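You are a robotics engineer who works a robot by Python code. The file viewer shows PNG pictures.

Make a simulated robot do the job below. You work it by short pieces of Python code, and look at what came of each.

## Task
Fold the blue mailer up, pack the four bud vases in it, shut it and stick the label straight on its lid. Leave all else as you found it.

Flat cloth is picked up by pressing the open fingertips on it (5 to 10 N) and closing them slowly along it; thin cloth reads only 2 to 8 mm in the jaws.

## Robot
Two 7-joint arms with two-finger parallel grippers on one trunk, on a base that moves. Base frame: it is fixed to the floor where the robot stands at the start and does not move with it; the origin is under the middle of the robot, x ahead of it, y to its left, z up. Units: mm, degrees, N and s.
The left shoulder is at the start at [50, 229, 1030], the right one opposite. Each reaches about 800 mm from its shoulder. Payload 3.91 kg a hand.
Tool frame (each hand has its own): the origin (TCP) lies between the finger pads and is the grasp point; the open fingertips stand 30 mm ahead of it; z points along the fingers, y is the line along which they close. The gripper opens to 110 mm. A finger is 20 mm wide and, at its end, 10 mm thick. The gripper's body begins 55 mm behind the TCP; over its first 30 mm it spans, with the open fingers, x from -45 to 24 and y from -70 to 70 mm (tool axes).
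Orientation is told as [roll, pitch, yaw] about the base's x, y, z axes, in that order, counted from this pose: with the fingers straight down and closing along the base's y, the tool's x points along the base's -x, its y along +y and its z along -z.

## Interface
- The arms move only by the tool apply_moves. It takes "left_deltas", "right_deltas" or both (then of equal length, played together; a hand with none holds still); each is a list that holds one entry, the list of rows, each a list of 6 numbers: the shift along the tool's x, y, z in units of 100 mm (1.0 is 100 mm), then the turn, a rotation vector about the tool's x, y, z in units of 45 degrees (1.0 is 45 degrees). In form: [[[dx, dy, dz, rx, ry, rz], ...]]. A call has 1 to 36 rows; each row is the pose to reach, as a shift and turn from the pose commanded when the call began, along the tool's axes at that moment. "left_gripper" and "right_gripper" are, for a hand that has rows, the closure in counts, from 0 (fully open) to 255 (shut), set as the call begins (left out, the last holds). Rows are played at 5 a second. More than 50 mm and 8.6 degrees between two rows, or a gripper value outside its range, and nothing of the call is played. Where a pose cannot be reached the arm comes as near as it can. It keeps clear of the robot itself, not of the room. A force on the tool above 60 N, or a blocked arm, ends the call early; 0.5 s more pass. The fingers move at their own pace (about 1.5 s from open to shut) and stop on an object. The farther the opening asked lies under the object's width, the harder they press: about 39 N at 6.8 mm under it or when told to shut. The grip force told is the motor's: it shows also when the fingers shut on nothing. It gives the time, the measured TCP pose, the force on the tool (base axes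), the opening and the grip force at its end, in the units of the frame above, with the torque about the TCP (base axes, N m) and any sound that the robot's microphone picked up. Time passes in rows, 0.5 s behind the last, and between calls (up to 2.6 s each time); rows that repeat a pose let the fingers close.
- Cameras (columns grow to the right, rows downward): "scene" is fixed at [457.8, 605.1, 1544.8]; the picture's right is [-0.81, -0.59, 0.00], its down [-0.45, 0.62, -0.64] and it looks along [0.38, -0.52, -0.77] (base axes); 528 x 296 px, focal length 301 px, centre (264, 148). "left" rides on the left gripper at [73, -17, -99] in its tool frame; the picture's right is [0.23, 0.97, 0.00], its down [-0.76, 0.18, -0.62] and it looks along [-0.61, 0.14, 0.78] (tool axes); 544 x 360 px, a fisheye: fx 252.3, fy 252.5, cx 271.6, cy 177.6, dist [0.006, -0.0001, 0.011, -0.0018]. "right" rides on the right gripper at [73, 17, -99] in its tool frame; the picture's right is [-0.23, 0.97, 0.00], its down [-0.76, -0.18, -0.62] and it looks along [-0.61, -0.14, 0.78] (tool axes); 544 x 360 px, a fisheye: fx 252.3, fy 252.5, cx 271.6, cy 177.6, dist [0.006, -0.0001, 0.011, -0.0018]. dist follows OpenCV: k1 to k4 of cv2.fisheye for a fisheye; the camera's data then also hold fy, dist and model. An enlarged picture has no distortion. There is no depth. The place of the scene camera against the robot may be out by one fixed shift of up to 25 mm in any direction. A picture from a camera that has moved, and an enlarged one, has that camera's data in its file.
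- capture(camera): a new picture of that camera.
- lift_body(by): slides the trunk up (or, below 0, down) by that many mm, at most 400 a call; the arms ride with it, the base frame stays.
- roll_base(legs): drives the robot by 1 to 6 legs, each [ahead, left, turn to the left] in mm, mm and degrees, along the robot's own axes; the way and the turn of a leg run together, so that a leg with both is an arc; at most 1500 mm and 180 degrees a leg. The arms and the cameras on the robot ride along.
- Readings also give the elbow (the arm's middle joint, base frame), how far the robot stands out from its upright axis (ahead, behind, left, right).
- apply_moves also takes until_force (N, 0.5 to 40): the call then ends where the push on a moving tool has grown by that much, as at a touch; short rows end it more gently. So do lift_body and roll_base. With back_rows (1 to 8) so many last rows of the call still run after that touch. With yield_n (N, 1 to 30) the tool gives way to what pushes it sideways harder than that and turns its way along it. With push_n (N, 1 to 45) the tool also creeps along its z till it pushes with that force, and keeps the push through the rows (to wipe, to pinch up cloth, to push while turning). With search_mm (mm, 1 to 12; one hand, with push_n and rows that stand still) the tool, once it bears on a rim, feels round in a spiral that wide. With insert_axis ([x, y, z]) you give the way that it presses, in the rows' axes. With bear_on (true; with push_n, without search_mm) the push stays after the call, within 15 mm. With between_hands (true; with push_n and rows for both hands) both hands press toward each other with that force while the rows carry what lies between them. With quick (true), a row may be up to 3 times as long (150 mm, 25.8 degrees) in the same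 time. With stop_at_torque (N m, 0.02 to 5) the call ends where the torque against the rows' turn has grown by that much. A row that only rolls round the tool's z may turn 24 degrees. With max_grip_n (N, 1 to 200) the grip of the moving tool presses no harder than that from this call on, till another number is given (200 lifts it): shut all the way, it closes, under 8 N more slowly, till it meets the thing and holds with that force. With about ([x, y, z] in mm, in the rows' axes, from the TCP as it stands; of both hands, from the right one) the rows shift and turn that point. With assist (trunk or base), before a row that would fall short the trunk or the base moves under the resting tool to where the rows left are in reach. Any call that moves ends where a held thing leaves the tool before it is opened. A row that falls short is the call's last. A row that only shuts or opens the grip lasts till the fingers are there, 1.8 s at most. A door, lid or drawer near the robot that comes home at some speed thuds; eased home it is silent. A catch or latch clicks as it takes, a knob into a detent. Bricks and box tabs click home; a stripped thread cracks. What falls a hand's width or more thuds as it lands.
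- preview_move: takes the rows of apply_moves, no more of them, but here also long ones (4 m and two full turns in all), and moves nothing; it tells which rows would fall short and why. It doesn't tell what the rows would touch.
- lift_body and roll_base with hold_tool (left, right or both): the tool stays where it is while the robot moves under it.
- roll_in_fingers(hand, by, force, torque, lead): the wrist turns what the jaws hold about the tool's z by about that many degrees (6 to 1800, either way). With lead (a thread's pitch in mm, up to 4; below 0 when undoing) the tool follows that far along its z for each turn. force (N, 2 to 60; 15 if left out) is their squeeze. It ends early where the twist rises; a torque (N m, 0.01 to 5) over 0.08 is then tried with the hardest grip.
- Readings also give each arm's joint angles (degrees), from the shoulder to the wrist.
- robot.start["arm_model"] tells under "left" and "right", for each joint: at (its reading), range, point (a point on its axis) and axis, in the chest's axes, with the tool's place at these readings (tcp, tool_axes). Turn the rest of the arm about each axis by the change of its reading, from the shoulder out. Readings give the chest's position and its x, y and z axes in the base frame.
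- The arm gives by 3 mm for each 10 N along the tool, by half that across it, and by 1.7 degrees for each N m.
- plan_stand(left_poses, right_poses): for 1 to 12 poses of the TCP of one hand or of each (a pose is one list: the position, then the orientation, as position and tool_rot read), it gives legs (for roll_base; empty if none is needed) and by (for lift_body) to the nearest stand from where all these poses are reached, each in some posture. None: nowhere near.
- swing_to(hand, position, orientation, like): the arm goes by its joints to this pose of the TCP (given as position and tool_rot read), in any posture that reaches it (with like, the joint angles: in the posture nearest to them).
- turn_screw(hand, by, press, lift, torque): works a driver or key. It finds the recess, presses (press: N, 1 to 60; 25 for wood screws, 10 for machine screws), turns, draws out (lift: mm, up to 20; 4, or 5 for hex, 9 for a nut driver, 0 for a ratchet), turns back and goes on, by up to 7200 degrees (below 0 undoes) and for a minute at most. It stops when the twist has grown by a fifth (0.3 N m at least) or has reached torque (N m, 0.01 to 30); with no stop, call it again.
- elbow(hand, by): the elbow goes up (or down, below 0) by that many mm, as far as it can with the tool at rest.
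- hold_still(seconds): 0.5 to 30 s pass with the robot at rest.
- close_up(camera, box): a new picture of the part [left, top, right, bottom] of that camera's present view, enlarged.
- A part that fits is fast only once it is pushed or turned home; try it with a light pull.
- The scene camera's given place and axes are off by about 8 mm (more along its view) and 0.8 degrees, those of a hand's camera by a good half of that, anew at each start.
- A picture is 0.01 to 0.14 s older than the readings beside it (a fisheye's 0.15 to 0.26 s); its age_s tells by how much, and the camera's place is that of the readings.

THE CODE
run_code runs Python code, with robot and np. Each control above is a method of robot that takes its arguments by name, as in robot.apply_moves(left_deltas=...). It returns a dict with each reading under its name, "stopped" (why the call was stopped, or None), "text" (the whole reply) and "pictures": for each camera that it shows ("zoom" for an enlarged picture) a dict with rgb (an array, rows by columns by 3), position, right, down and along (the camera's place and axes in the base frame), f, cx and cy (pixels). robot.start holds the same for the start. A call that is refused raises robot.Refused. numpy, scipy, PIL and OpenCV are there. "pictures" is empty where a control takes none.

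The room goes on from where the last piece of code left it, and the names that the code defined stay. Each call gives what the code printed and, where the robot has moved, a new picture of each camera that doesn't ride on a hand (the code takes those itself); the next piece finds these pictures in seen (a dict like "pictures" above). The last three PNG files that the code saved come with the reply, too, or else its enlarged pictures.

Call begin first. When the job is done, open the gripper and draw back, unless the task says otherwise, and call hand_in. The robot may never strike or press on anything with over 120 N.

Request:
begin()

```text
The code runs in /workdir/runs/start0.
clock: 0.0
left_position: [430.8, 337.0, 930.8]
left_tool_rot: [0.0, -0.1, -0.1]
left_force: [0.5, 0.1, -0.3]
left_ft_torque: [-0.01, -0.01, 0.01]
left_opening: 109.7
left_grasp_force: 0.0
left_joint angles: [72.7, 61.3, -50.7, 104.2, 87.5, -115.2, 39.5]
left_elbow: [209.7, 491.2, 995.6]
right_position: [406.5, -89.6, 991.0]
right_tool_rot: [-0.1, 0.0, 0.0]
right_force: [0.6, -0.6, 0.6]
right_ft_torque: [-0.01, -0.01, -0.05]
right_opening: 110.2
right_grasp_force: 0.0
right_joint angles: [92.4, 26.5, -64.6, 102.9, -81.3, 115.2, -101.2]
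right_elbow: [334.3, -353.9, 1054.0]
trunk travel left (down, up): [-250.0, 253.0]
robot x, y, heading: [-2.1, 3.4, 0.2]
stands out: [479.0, 295.0, 565.0, 418.0]
chest position: [0.3, -1.0, 1030.9]
chest axes: [[1.0, 0.0, 0.0], [0.0, 1.0, 0.0], [0.0, 0.0, 1.0]]
at 0 s; pictures: scene
```

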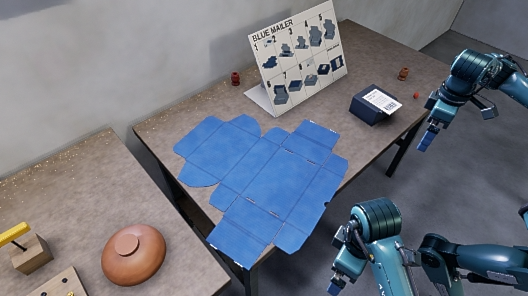

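```python
from PIL import Image
import numpy as np
def save(p,name):
    Image.fromarray(np.asarray(p['rgb']).astype(np.uint8)).save(name)
print(robot.start.keys())
for k,v in robot.start.items():
    if k not in('pictures',): print(k, v)
r=robot.close_up(camera='scene',box=[240,0,360,120]); save(r['pictures']['zoom'],'a.png')
print({k:(v if k!='rgb' else v.shape) for k,v in r['pictures']['zoom'].items()})
r=robot.close_up(camera='scene',box=[160,100,370,280]); save(r['pictures']['zoom'],'b.png')
r=robot.close_up(camera='scene',box=[330,50,450,140]); save(r['pictures']['zoom'],'c.png')
```

```text
dict_keys(['stopped', 'text', 'clock', 'left_position', 'left_tool_rot', 'left_force', 'left_ft_torque', 'left_opening', 'left_grasp_force', 'left_joint angles', 'left_elbow', 'right_position', 'right_tool_rot', 'right_force', 'right_ft_torque', 'right_opening', 'right_grasp_force', 'right_joint angles', 'right_elbow', 'trunk travel left (down, up)', 'robot x, y, heading', 'stands out', 'chest position', 'chest axes', 'pictures', 'arm_model'])
stopped None
text clock: 0.0
left_position: [430.8, 337.0, 930.8]
left_tool_rot: [0.0, -0.1, -0.1]
left_force: [0.5, 0.1, -0.3]
left_ft_torque: [-0.01, -0.01, 0.01]
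left_opening: 109.7
left_grasp_force: 0.0
left_joint angles: [72.7, 61.3, -50.7, 104.2, 87.5, -115.2, 39.5]
left_elbow: [209.7, 491.2, 995.6]
right_position: [406.5, -89.6, 991.0]
right_tool_rot: [-0.1, 0.0, 0.0]
right_force: [0.6, -0.6, 0.6]
right_ft_torque: [-0.01, -0.01, -0.05]
right_opening: 110.2
right_grasp_force: 0.0
right_joint angles: [92.4, 26.5, -64.6, 102.9, -81.3, 115.2, -101.2]
right_elbow: [334.3, -353.9, 1054.0]
trunk travel left (down, up): [-250.0, 253.0]
robot x, y, heading: [-2.1, 3.4, 0.2]
stands out: [479.0, 295.0, 565.0, 418.0]
chest position: [0.3, -1.0, 1030.9]
chest axes: [[1.0, 0.0, 0.0], [0.0, 1.0, 0.0], [0.0, 0.0, 1.0]]
clock 0.0
left_position [430.8, 337.0, 930.8]
left_tool_rot [0.0, -0.1, -0.1]
left_force [0.5, 0.1, -0.3]
left_ft_torque [-0.01, -0.01, 0.01]
left_opening 109.7
left_grasp_force 0.0
left_joint angles [72.7, 61.3, -50.7, 104.2, 87.5, -115.2, 39.5]
left_elbow [209.7, 491.2, 995.6]
right_position [406.5, -89.6, 991.0]
right_tool_rot [-0.1, 0.0, 0.0]
right_force [0.6, -0.6, 0.6]
right_ft_torque [-0.01, -0.01, -0.05]
right_opening 110.2
right_grasp_force 0.0
right_joint angles [92.4, 26.5, -64.6, 102.9, -81.3, 115.2, -101.2]
right_elbow [334.3, -353.9, 1054.0]
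trunk travel left (down, up) [-250.0, 253.0]
robot x, y, heading [-2.1, 3.4, 0.2]
stands out [479.0, 295.0, 565.0, 418.0]
chest position [0.3, -1.0, 1030.9]
chest axes [[1.0, 0.0, 0.0], [0.0, 1.0, 0.0], [0.0, 0.0, 1.0]]
arm_model {'left': {'at': [72.67, 61.28, -50.7, 104.23, 87.48, -115.17, 39.52], 'range': [[-66.0, 170.0], [-23.0, 147.0], [-147.0, 147.0], [2.0, 144.0], [-164.0, 164.0], [-115.0, 115.0], [-172.0, 172.0]], 'point': [[50.0, 164.6, 0.0], [50.0, 229.0, 0.0], [92.7, 310.6, -13.3], [208.9, 493.4, -36.3], [289.0, 453.3, 3.7], [431.4, 335.8, 90.5], [431.4, 335.8, 35.5]], 'axis': [[0.0, -1.0, 0.0], [0.2979, 0.0, 0.9546], [-0.4588, -0.877, 0.1431], [0.2997, -0.3044, -0.9042], [-0.6981, 0.576, -0.4253], [-0.6364, -0.7713, 0.0], [0.0, 0.0, 1.0]], 'slides': [False, False, False, False, False, False, False], 'tcp': [431.4, 335.8, -99.5], 'tool_axes': [[-1.0, 0.0001, 0.0], [0.0001, 1.0, 0.0], [0.0, 0.0, -1.0]]}, 'right': {'at': [92.42, 26.51, -64.64, 102.9, -81.35, 115.16, -101.19], 'range': [[-66.0, 170.0], [-23.0, 147.0], [-147.0, 147.0], [2.0, 144.0], [-164.0, 164.0], [-115.0, 115.0], [-172.0, 172.0]], 'point': [[50.0, -164.6, 0.0], [50.0, -229.0, 0.0], [133.1, -270.5, 3.5], [334.9, -351.2, 20.6], [370.9, -271.1, 64.2], [406.7, -89.9, 150.9], [406.7, -89.9, 95.9]], 'axis': [[0.0, -1.0, 0.0], [0.0422, 0.0, -0.9991], [0.8941, -0.4464, 0.0378], [-0.2291, -0.3832, 0.8948], [0.1757, 0.8879, 0.4252], [-0.981, 0.1941, 0.0], [0.0, 0.0, -1.0]], 'slides': [False, False, False, False, False, False, False], 'tcp': [406.7, -89.9, -39.1], 'tool_axes': [[-1.0, 0.0001, 0.0], [0.0001, 1.0, 0.0], [0.0, 0.0, -1.0]]}}
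{'position': array([ 457.8,  605.1, 1544.8]), 'right': array([-0.8079, -0.5894,  0.    ]), 'down': array([-0.452 ,  0.6195, -0.6418]), 'along': array([ 0.3783, -0.5185, -0.7669]), 'f': 743.2, 'cx': 175.2, 'cy': 365.1, 'age_s': 0.094, 'rgb': (296, 528, 3)}
at 0 s; pictures: a.png, b.png, c.png
```

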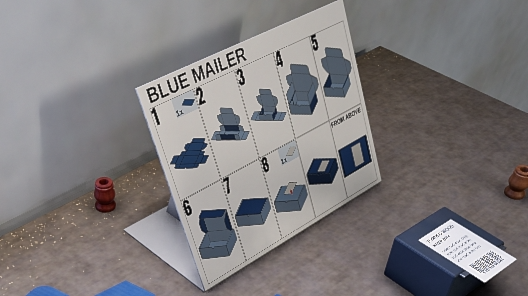

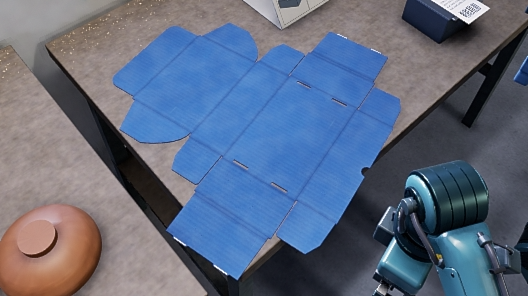

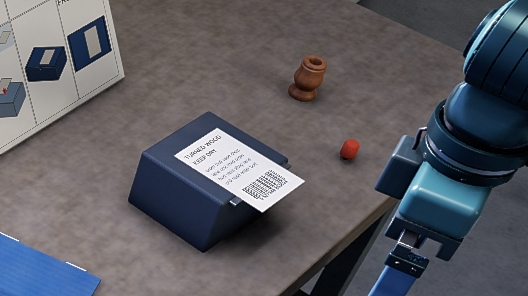

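```python
import cv2, json
from scipy.spatial.transform import Rotation as Rot, Slerp
R0=np.diag([-1.,1.,-1.])
S={}
def upd(r):
    for k,v in r.items():
        if k not in ('pictures',): S[k]=v
    return r
upd(robot.start)
def rpy2R(rpy): return Rot.from_euler('xyz',rpy,degrees=True).as_matrix()@R0
def R2rpy(R): return Rot.from_matrix(R@R0.T).as_euler('xyz',degrees=True)
def pose(h): return np.array(S[h+'_position'],float), rpy2R(S[h+'_tool_rot'])
def cap(c,name=None):
    r=robot.capture(camera=c); p=r['pictures'][c]
    if name: save(p,name)
    return p
def zoom(c,box,name=None):
    r=robot.close_up(camera=c,box=[int(b) for b in box]); p=r['pictures']['zoom']
    if name: save(p,name)
    return p
pl=cap('left','a.png'); pr=cap('right','b.png')
print({k:(v if k!='rgb' else v.shape) for k,v in pl.items()})
z=zoom('scene',[245,15,350,100],'c.png')
print(robot.capture(camera='left').keys())
```

```text
{'position': array([ 357.8,  319.1, 1026.7]), 'right': array([-2.276e-01,  9.738e-01, -5.000e-04]), 'down': array([0.7607, 0.1781, 0.6242]), 'along': array([ 0.6079,  0.1417, -0.7813]), 'f': 252.3, 'cx': 271.6, 'cy': 177.6, 'fy': 252.5, 'dist': array([ 0.006 , -0.0001,  0.011 , -0.0018]), 'model': 'fisheye', 'age_s': 0.179, 'rgb': (360, 544, 3)}
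dict_keys(['stopped', 'text', 'taken', 'pictures'])
at 0 s; pictures: a.png, b.png, c.png
```

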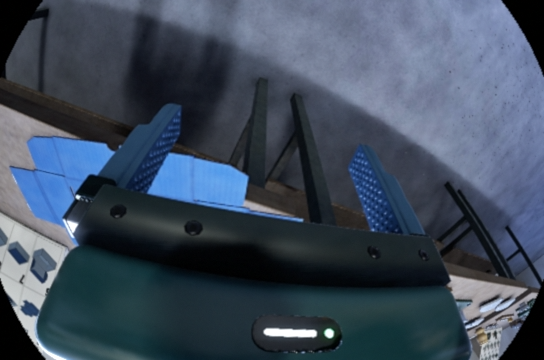

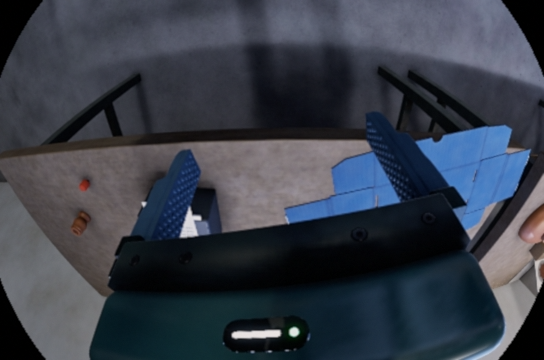

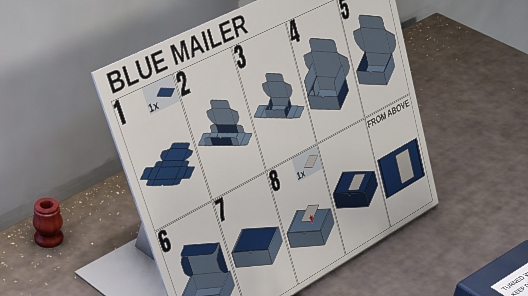

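```python
def ray(p,u,v):
    if p.get('model')=='fisheye':
        x=(u-p['cx'])/p['f']; y=(v-p['cy'])/p['fy']; td=np.hypot(x,y); th=td; k=p['dist']
        for _ in range(20):
            th=td/(1+k[0]*th**2+k[1]*th**4+k[2]*th**6+k[3]*th**8)
        s=np.sin(th)/td if td>1e-9 else 1
        d=np.array([x*s,y*s,np.cos(th)])
    else:
        d=np.array([(u-p['cx'])/p['f'],(v-p['cy'])/p['f'],1.]); d/=np.linalg.norm(d)
    w=d[0]*p['right']+d[1]*p['down']+d[2]*p['along']
    return np.array(p['position'],float), w/np.linalg.norm(w)
def proj(p,P):
    P=np.asarray(P,float); d=P-p['position']
    x=d@p['right'];y=d@p['down'];z=d@p['along']
    if p.get('model')=='fisheye':
        r=np.hypot(x,y); th=np.arctan2(r,z); k=p['dist']
        td=th*(1+k[0]*th**2+k[1]*th**4+k[2]*th**6+k[3]*th**8)
        s=td/np.maximum(r,1e-9)
        return np.stack([p['cx']+p['f']*x*s,p['cy']+p['fy']*y*s],-1)
    return np.stack([p['cx']+p['f']*x/z,p['cy']+p['f']*y/z],-1)
def onz(p,u,v,z):
    o,d=ray(p,u,v); return o+d*(z-o[2])/d[2]
def tri(*obs):
    A=np.zeros((3,3));b=np.zeros(3);rs=[]
    for p,u,v in obs:
        o,d=ray(p,u,v); M=np.eye(3)-np.outer(d,d); A+=M; b+=M@o; rs.append((o,M))
    X=np.linalg.solve(A,b); return X,[round(float(np.linalg.norm(M@(X-o))),1) for o,M in rs]
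np.set_printoptions(precision=1,suppress=True)
sc=cap('scene')
print(tri((sc,416,95),(pr,85,185)))
print(tri((sc,403,74),(pr,80,223)))
print(tri((sc,327,204),(pr,437,139)))
print(tri((sc,249,269),(pr,529,150)))
def ortho(p,z,x0,x1,y0,y1,s=1.0):
    # top view: up = +x, left = +y
    xs=np.arange(x1,x0,-1/s); ys=np.arange(y1,y0,-1/s)
    X,Y=np.meshgrid(xs,ys,indexing='ij'); P=np.stack([X,Y,np.full_like(X,z)],-1)
    uv=proj(p,P).astype(np.float32)
    return cv2.remap(np.asarray(p['rgb']).astype(np.uint8),uv[...,0],uv[...,1],cv2.INTER_CUBIC)
```

```text
(array([ 518.9, -517.2,  755.9]), [3.9, 3.9])
(array([ 605.6, -603.8,  773. ]), [8.1, 8.1])
(array([562.5, 151.7, 777.6]), [4.2, 4.2])
(array([630.3, 427.6, 779.9]), [4.6, 4.6])
at 0 s; pictures: none, as the robot has not moved
```

```python
for n,(u,v) in dict(cardL=(277,116),cardR=(347,73),cardback=(244,94),vase1=(236,85),vase2=(402,80),red=(416,97),disp=(370,125),tabNL=(247,270),tabFL=(132,128),tabFR=(348,18),tabNR=(430,112)).items():
    print(n,onz(sc,u,v,765))
o=ortho(sc,765,400,1400,-900,800,0.6)
Image.fromarray(o).save('a.png')
z=zoom('scene',[0,120,264,296],'b.png')
z=zoom('scene',[300,0,528,150],'c.png')
```

```text
cardL [894.7 -75.4 765. ]
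cardR [ 802.3 -467.4  765. ]
cardback [1071.4 -101.2  765. ]
vase1 [1133.1 -126.1  765. ]
vase2 [ 596.  -558.6  765. ]
red [ 513.8 -485.6  765. ]
disp [ 597.5 -234.7  765. ]
tabNL [640.7 427.1 765. ]
tabFL [1278.5  280.6  765. ]
tabFR [1011.8 -907.   765. ]
tabNR [ 443.3 -431.2  765. ]
at 0 s; pictures: a.png, b.png, c.png
```

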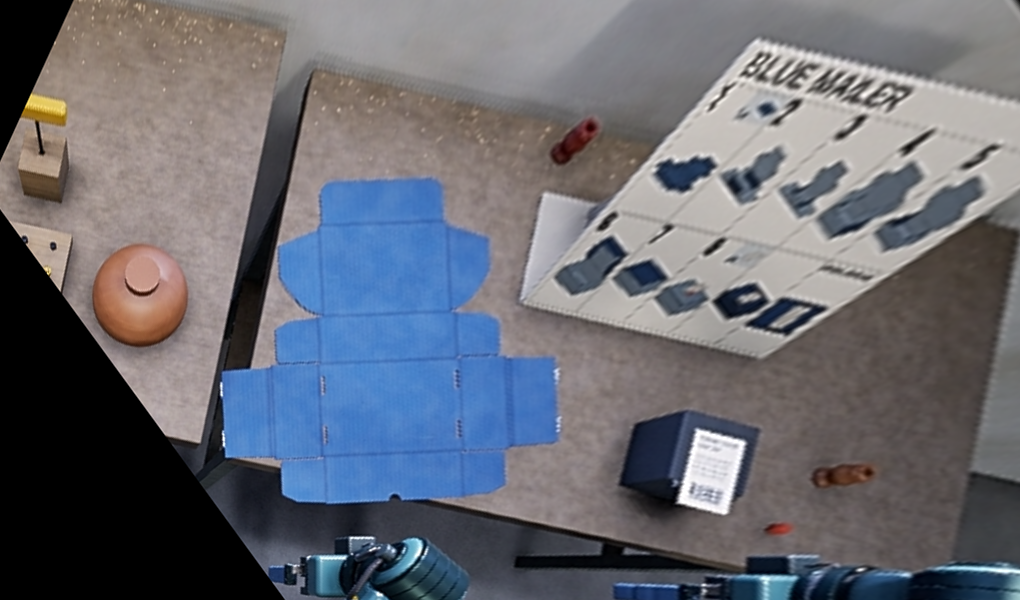

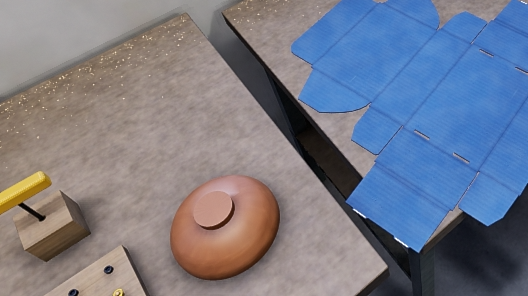

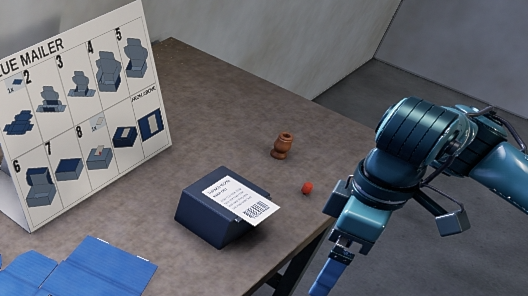

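```python
def brief(r,hs=('left','right')):
    out=f"t={r.get('clock')} stopped={r.get('stopped')}"
    for h in hs:
        out+=f"\n  {h}: p={S[h+'_position']} rot={S[h+'_tool_rot']} F={S[h+'_force']} T={S[h+'_ft_torque']} open={S[h+'_opening']} g={S[h+'_grasp_force']}"
    known=set(robot.start.keys())
    for k,v in r.items():
        if k not in known: out+=f"\n  [{k}] {v}"
    ex=[l for l in r['text'].split('\n') if l.split(':')[0] not in r and l.strip()]
    if ex: out+="\n  TXT: "+" | ".join(ex)
    print(out)
def interp(p0,R0_,wps,step=40,astep=7.0,nmin=1):
    out=[];p,R=p0,R0_
    for (q,Q) in wps:
        q=p if q is None else np.asarray(q,float); Q=R if Q is None else Q
        rv=Rot.from_matrix(R.T@Q).as_rotvec()
        n=max(nmin,int(np.ceil(max(np.linalg.norm(q-p)/step,np.degrees(np.linalg.norm(rv))/astep))))
        for i in range(1,n+1):
            out.append((p+(q-p)*i/n,R@Rot.from_rotvec(rv*i/n).as_matrix()))
        p,R=q,Q
    return out
def torows(p0,R0_,ps):
    return [list(map(float,np.r_[R0_.T@(q-p0)/100, Rot.from_matrix(R0_.T@Q).as_rotvec(degrees=True)/45])) for q,Q in ps]
def play(paths,grips={},quiet=False,base=None,**kw):
    # paths: hand -> list of (pos,R)
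    n=max(len(v) for v in paths.values())
    paths={h:v+[v[-1]]*(n-len(v)) for h,v in paths.items()}
    cur={h:(base[h] if base and h in base else pose(h)) for h in paths}
    i=0
    while i<n:
        m=min(30,n-i)
        a={}
        for h,v in paths.items():
            a[h+'_deltas']=[torows(*cur[h],v[i:i+m])]
            if grips.get(h) is not None: a[h+'_gripper']=int(grips[h])
            cur[h]=v[i+m-1]
        r=upd(robot.apply_moves(**a,**kw)); i+=m
        if r['stopped']: break
    if not quiet or r['stopped']: brief(r,tuple(paths))
    return r
def asR(x):
    if x is None: return None
    x=np.asarray(x,float); return rpy2R(x) if x.ndim==1 else x
def go(h,pos=None,rot=None,grip=None,step=40,astep=7,hold=0,**kw):
    ps=interp(*pose(h),[(pos,asR(rot))],step,astep); ps+= [ps[-1]]*hold
    return play({h:ps},{h:grip},**kw)
def gos(h,wps,grip=None,step=40,astep=7,hold=0,**kw):
    ps=interp(*pose(h),[(p,asR(r)) for p,r in wps],step,astep); ps+= [ps[-1]]*hold
    return play({h:ps},{h:grip},**kw)
def rel(h,d,**kw): return go(h,pose(h)[0]+np.asarray(d,float),None,**kw)
def g2c(mm): return int(round(255*(1-mm/110.)))
def grip(h,c,n=1,**kw): return play({h:[pose(h)]*n},{h:c},**kw)
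def prev(h,wps):
    p0,Q0=pose(h); ps=[(np.asarray(p,float),asR(r)) for p,r in wps]
    r=robot.preview_move(**{h+'_deltas':[torows(p0,Q0,ps)]}); print(r['text']); return r
prev('right',[([560,-200,1000],[0,-45,-13])])
```

```text
every row is in reach
at 0 s; pictures: scene
```

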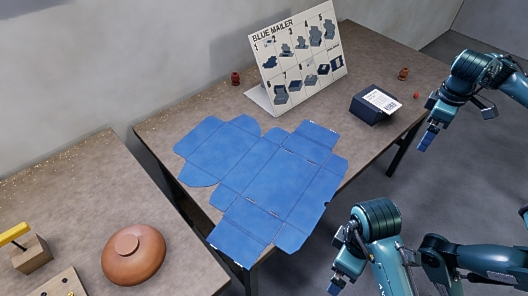

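```python
print(rpy2R([0,-45,-13]))
go('right',[620,-220,1000],[0,-55,-13])
pr=cap('right'); Image.fromarray(pr['rgb'][::-1,::-1]).resize((1088,720),Image.LANCZOS).save('a.png')
```

```text
[[-0.7  0.2  0.7]
 [ 0.2  1.  -0.2]
 [-0.7 -0.  -0.7]]
t=2.3 stopped=None
  right: p=[617.6, -222.3, 998.5] rot=[0.1, -54.9, -13.4] F=[0.6, 0.1, 0.8] T=[-0.02, 0.01, -0.01] open=110.2 g=0.1
  [right joints allow a turn about the tool's z of] [310.0, -90.0]
at 2 s; pictures: scene, a.png
```

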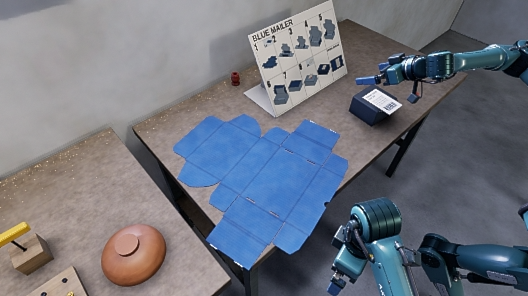

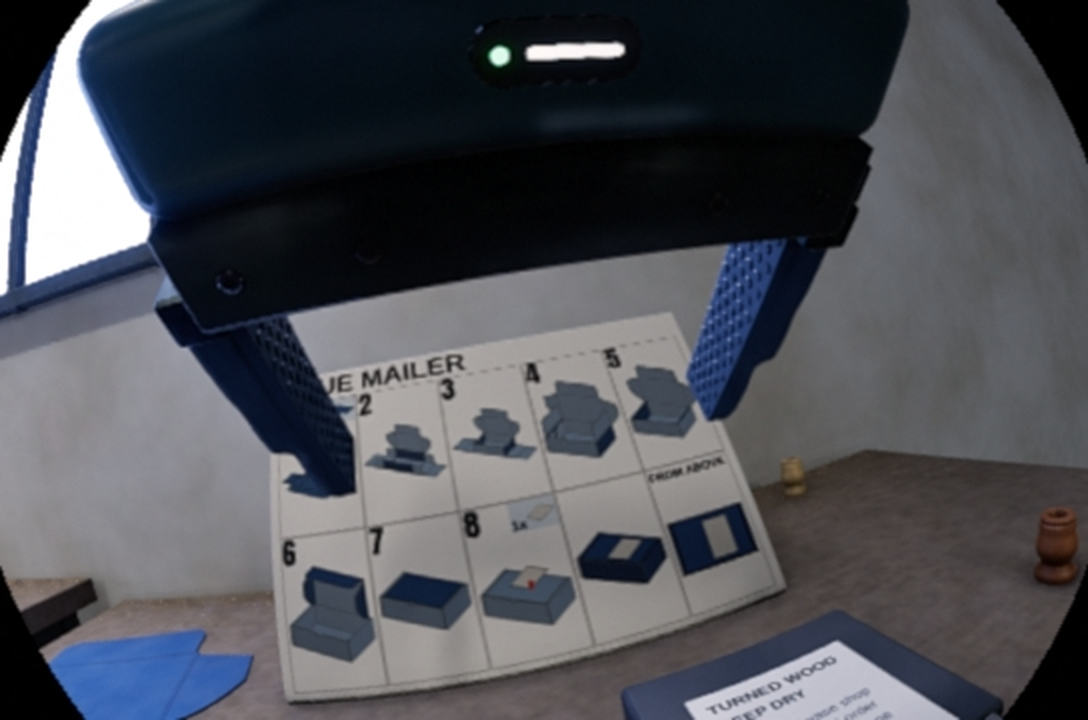

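```python
go('right',[720,-245,1000],[0,-55,-13])
pr=cap('right')
def zoomr(c,box,name=None,sc_=2):
    p=zoom(c,box)
    im=Image.fromarray(p['rgb'][::-1,::-1]); im=im.resize((im.width*sc_,im.height*sc_),Image.LANCZOS)
    if name: im.save(name)
    return p
def show(p,name,flip=True,s=2):
    a=p['rgb'][::-1,::-1] if flip else p['rgb']
    im=Image.fromarray(a); im.resize((im.width*s,im.height*s),Image.LANCZOS).save(name)
show(pr,'a.png')
```

```text
t=3.4 stopped=None
  right: p=[720.8, -242.2, 1001.2] rot=[-0.3, -55.0, -12.5] F=[-1.0, 0.6, -0.4] T=[0.01, -0.03, -0.03] open=110.2 g=0.1
  [right joints allow a turn about the tool's z of] [320.0, -60.0]
at 3 s; pictures: scene, a.png
```

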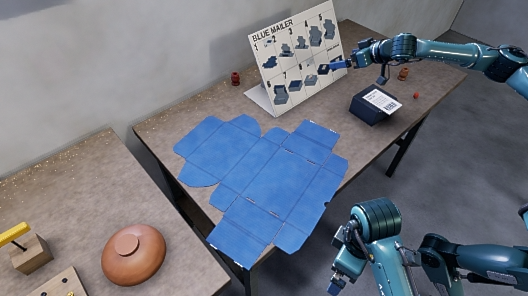

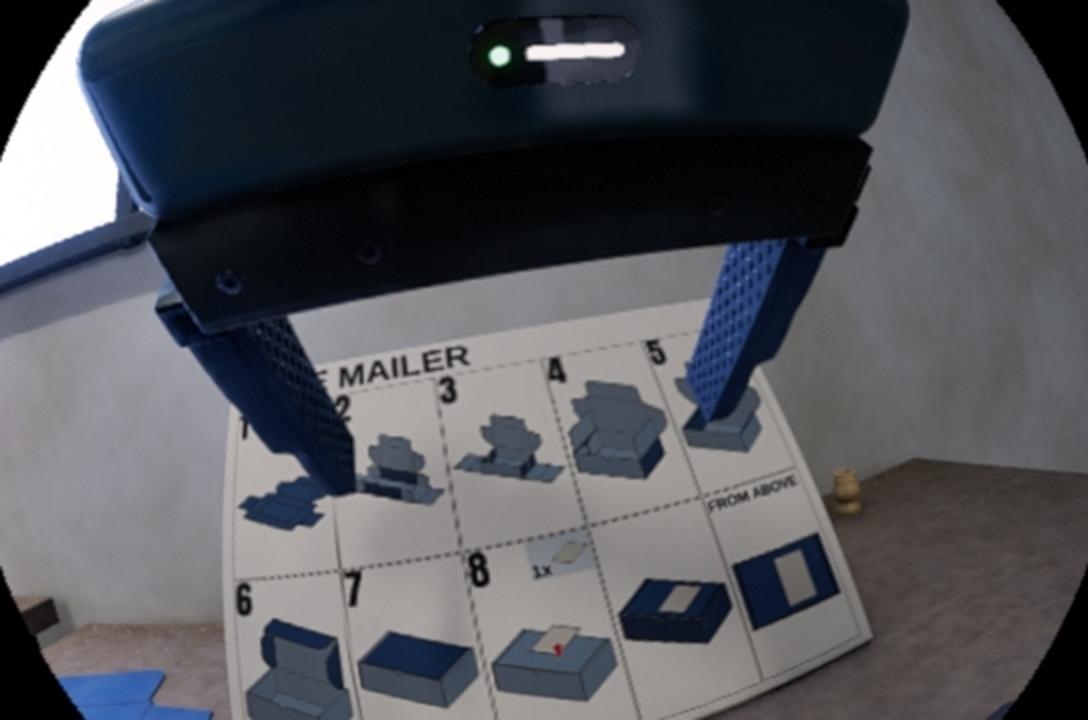

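```python
def zf(c,x0,y0,x1,y1,name,s=2):
    # box given in flipped 2x picture coords
    return zoomr(c,[544-x1/2,360-y1/2,544-x0/2,360-y0/2],name,s)
zf('right',230,410,460,550,'a.png');zf('right',440,370,680,520,'b.png');zf('right',620,480,860,660,'c.png')
```

```text
at 3 s; pictures: a.png, b.png, c.png
```

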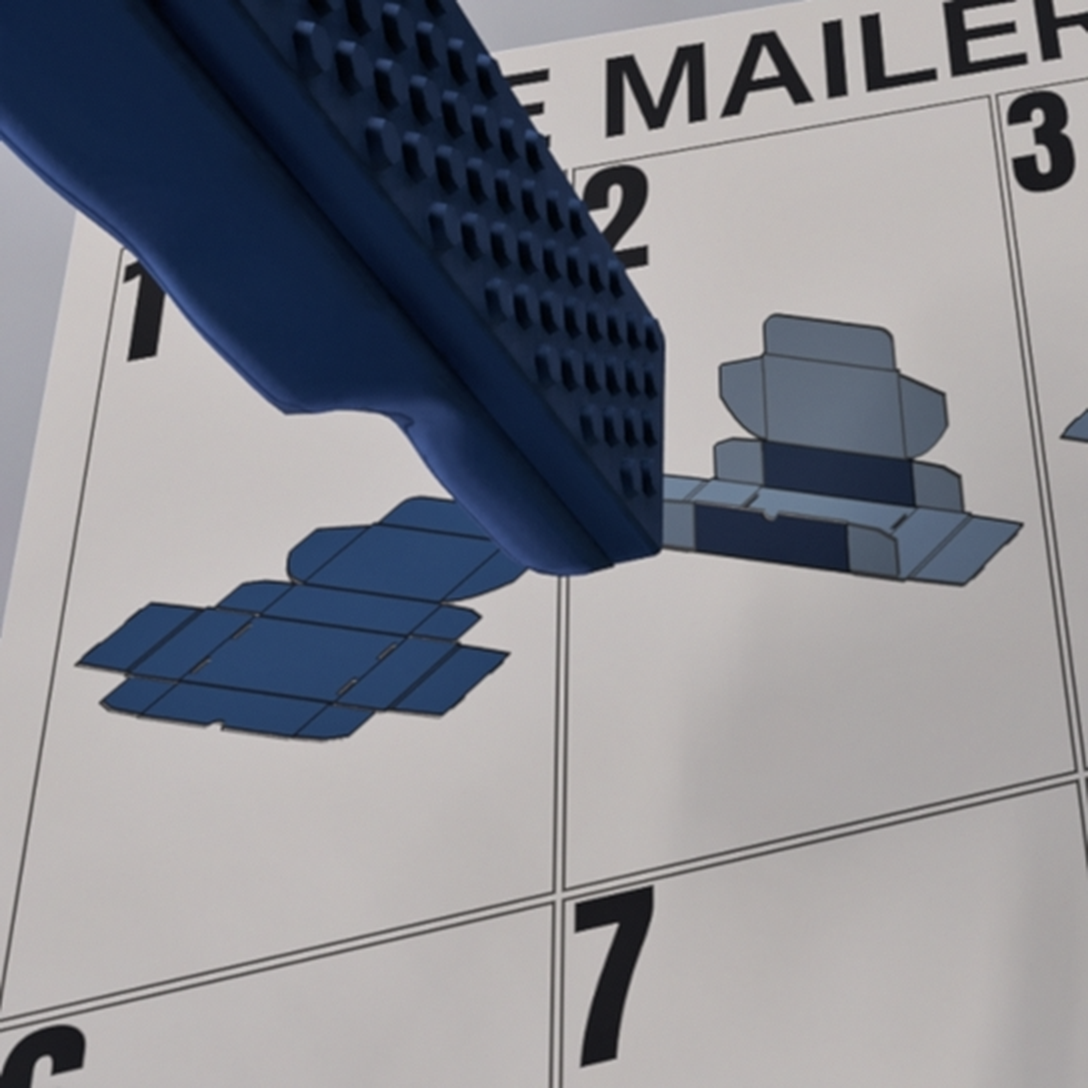

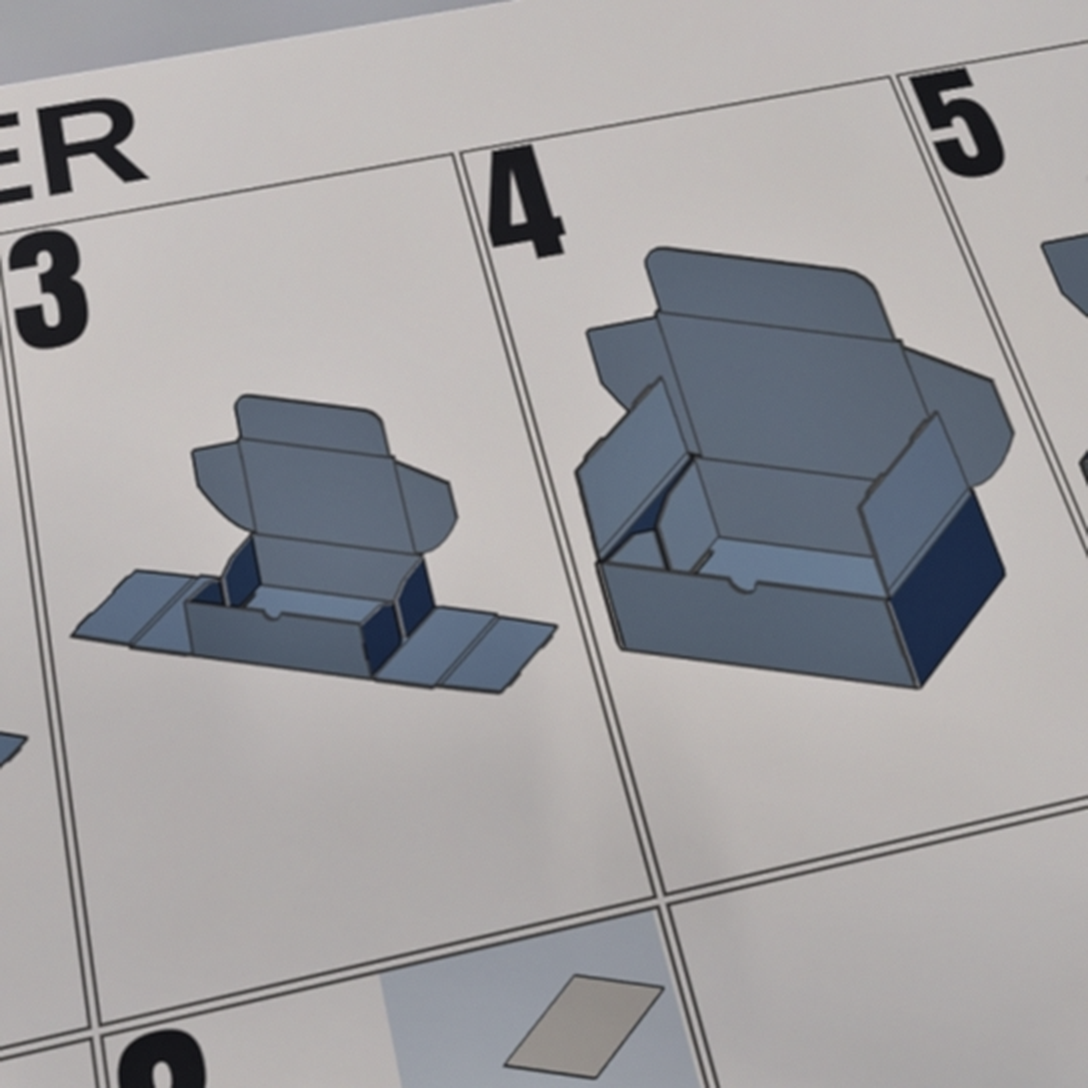

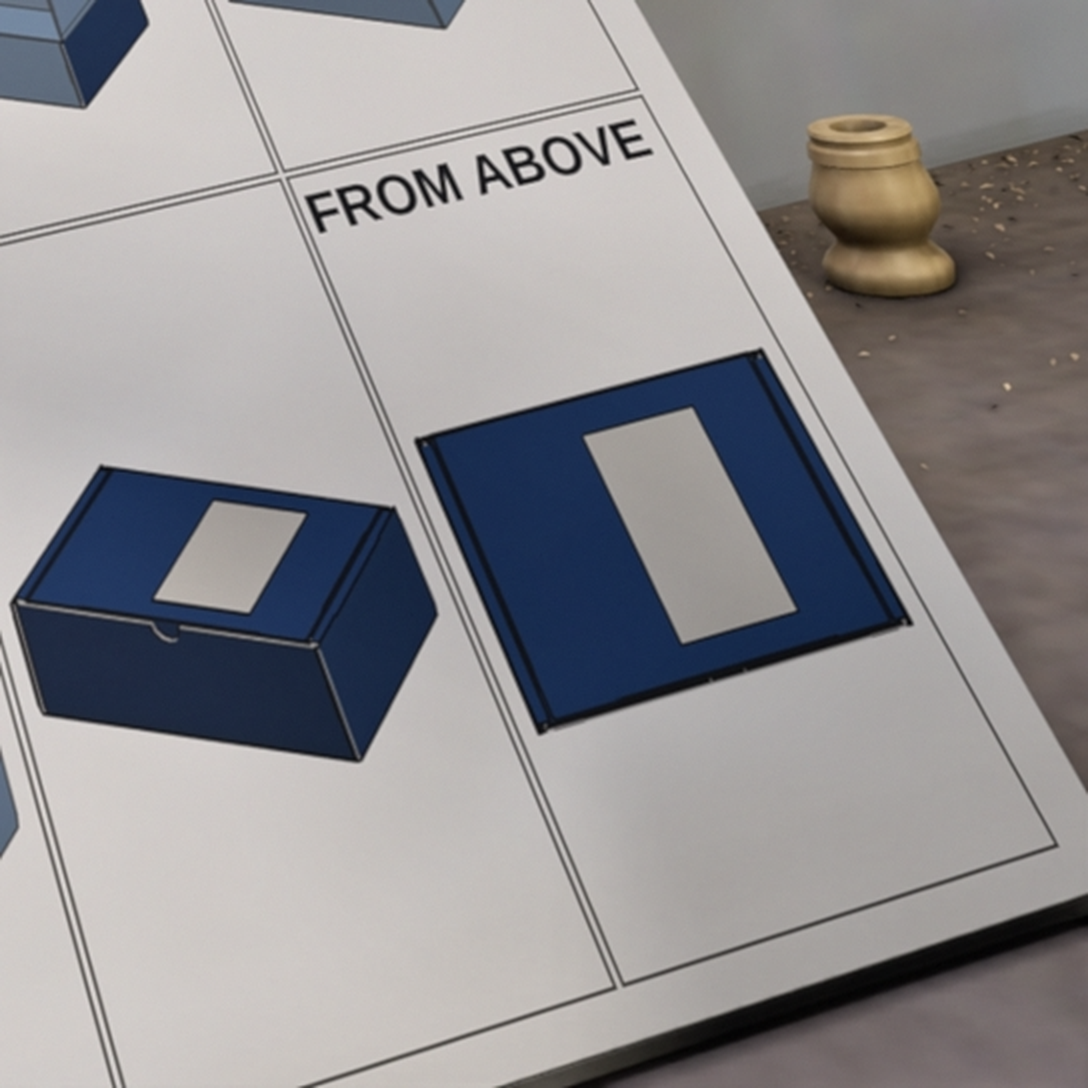

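```python
zf('right',230,590,480,720,'a.png');zf('right',470,560,740,720,'b.png');zf('right',560,370,680,490,'c.png')
```

```text
at 3 s; pictures: a.png, b.png, c.png
```

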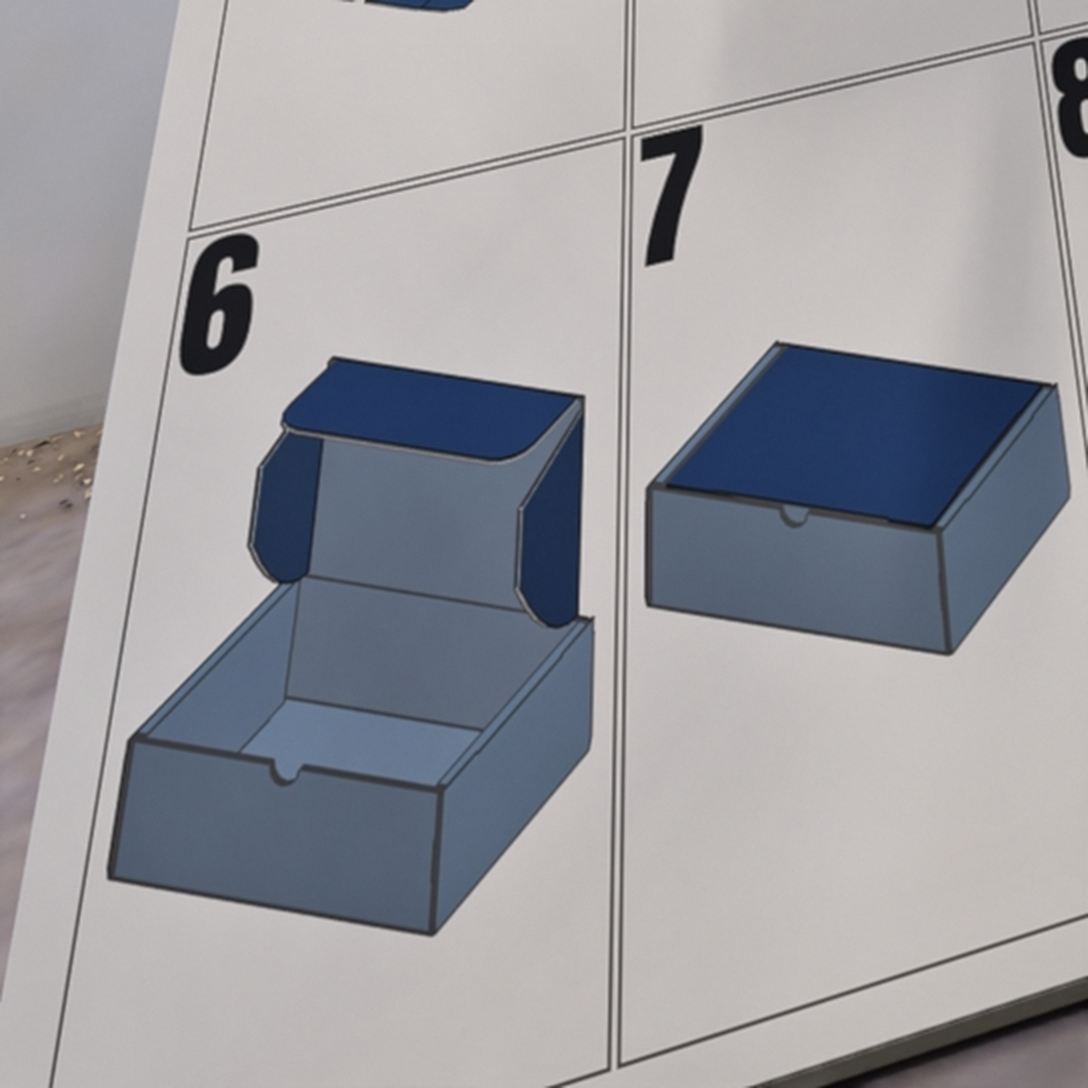

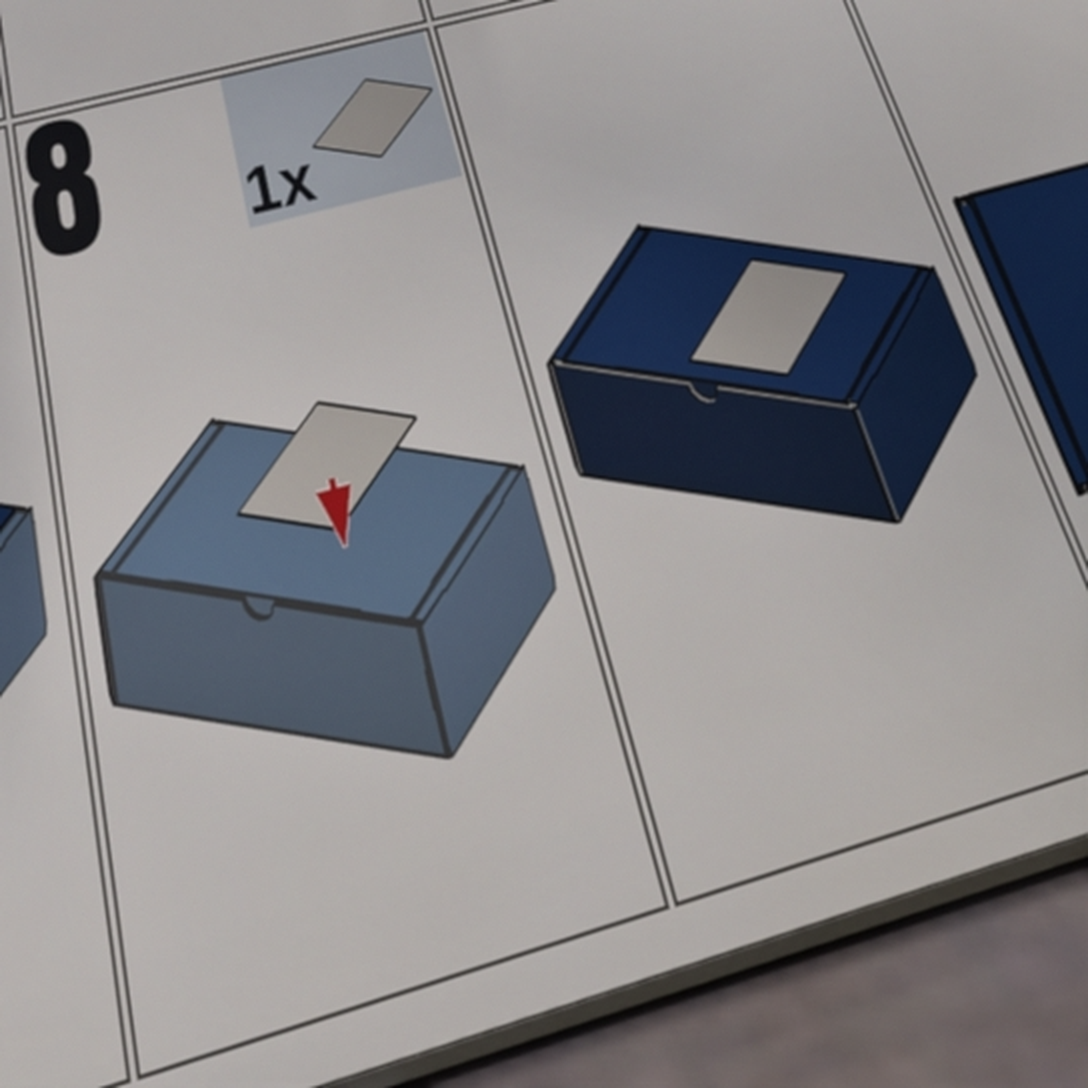

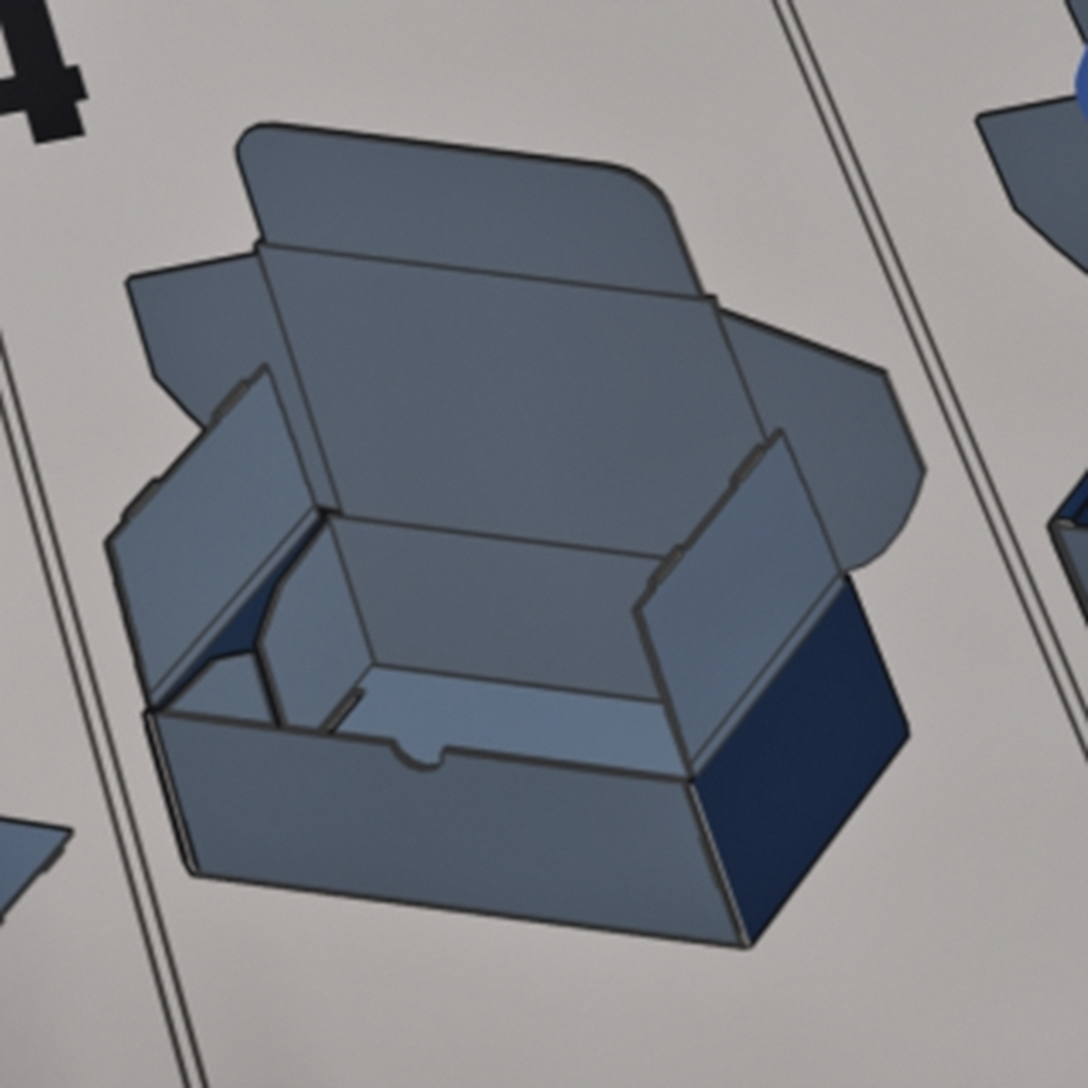

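```python
H=cv2.getPerspectiveTransform(np.float32([(417,440),(762,350),(911,623),(541,733)]),np.float32([(-.5,.5),(.5,.5),(.5,-.5),(-.5,-.5)]))
print(np.round(cv2.perspectiveTransform(np.float32([[(583,436),(694,407),(798,610),(683,645)]]),H)*1000))
cardpic=pr
go('right',[620,-260,1100],[0,-45,-13],quiet=True)
prev('right',[([740,-300,1270],[0,-20,-13])])
```

```text
[[[ -77.  367.]
  [ 244.  366.]
  [ 243. -365.]
  [ -75. -369.]]]
right hand would fall short: row 1 (row 1: the arm is stretched; short by 111.0 mm and 13.0 degrees; no clear posture reaches the last pose from here; it does with the base 200.0 mm ahead and 0.0 to the left and the trunk moved by 150.0; with assist the robot looks for a place from which the rows are in reach)
at 5 s; pictures: scene
```

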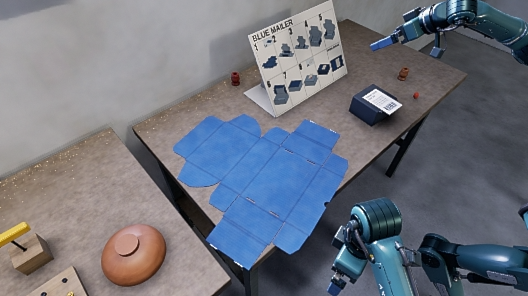

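```python
r=upd(robot.lift_body(by=150)); brief(r); print(S['stands out'],S['chest position'])
prev('right',[([700,-560,1150],[0,-25,20])])
go('right',[680,-560,1150],[0,-35,20])
pr=cap('right'); show(pr,'a.png')
```

```text
t=7.1 stopped=None
  left: p=[431.8, 336.9, 1078.9] rot=[0.0, -0.1, -0.1] F=[-0.3, -0.7, 0.4] T=[0.0, -0.01, -0.01] open=109.7 g=0.0
  right: p=[617.7, -260.7, 1250.5] rot=[0.0, -45.1, -13.0] F=[-0.5, 0.6, 0.1] T=[0.01, 0.02, 0.01] open=110.2 g=0.0
[659.0, 295.0, 565.0, 483.0] [1.1, 0.9, 1179.3]
right hand would fall short: row 1 (row 1: joint 7 at its end (1 is at the shoulder); short by 169.0 mm and 20.0 degrees; no clear posture reaches the last pose from here; it does with the base 200.0 mm ahead and 0.0 to the left; with assist the robot looks for a place from which the rows are in reach)
t=8.7 stopped=None
  right: p=[652.2, -413.9, 1198.8] rot=[-0.5, -39.8, 4.4] F=[-0.1, -0.3, 0.4] T=[0.0, 0.01, 0.05] open=110.2 g=0.1
  [right hand out of reach, approached as far as the arm can] row 5 (row 5: joint 7 at its end (1 is at the shoulder); short by 13.0 mm and 2.0 degrees)
  [right joints allow a turn about the tool's z of] [340.0, 0.0]
at 9 s; pictures: scene, a.png
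```

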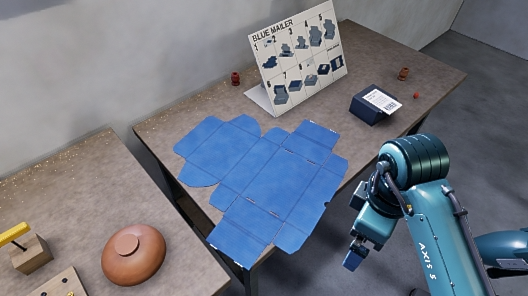

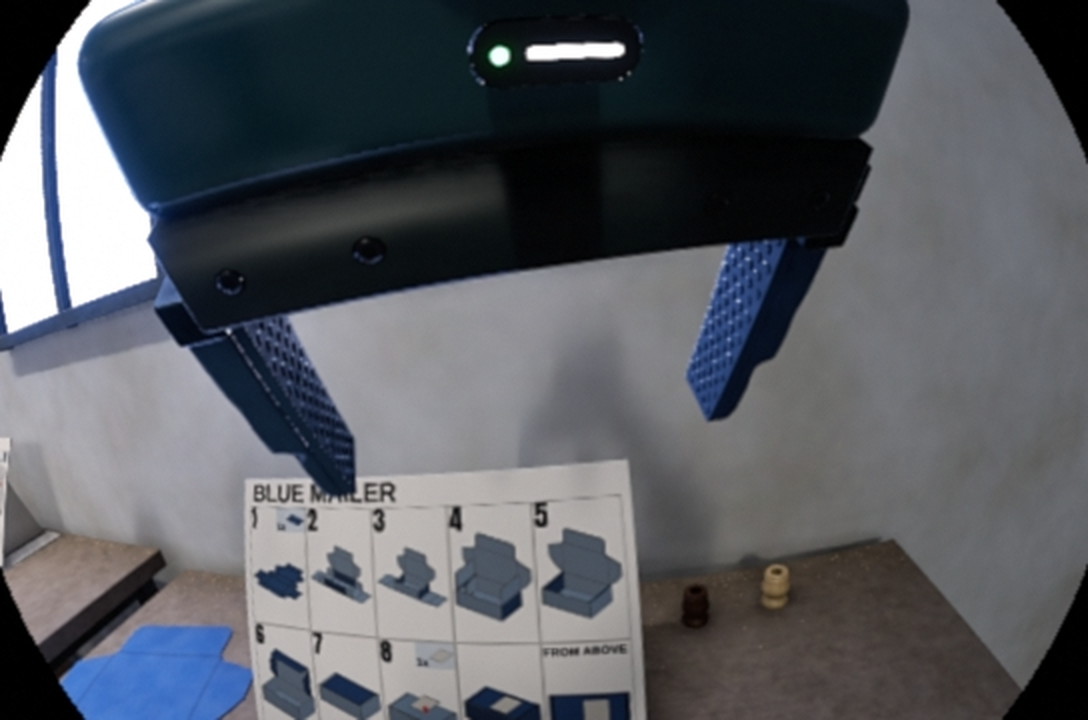

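```python
za=zf('right',660,540,820,660,'a.png');zf('right',530,510,640,630,'b.png');zf('right',300,520,460,630,'c.png')
print(onz(pr,544-696/2,360-622/2,770),onz(pr,544-775/2,360-603/2,770))
print(S['right_joint angles'])
```

```text
[ 997.1 -585.3  770. ] [ 987.  -693.8  770. ]
[109.8, 51.2, -91.8, 62.1, -90.9, 68.2, -172.5]
at 9 s; pictures: a.png, b.png, c.png
```

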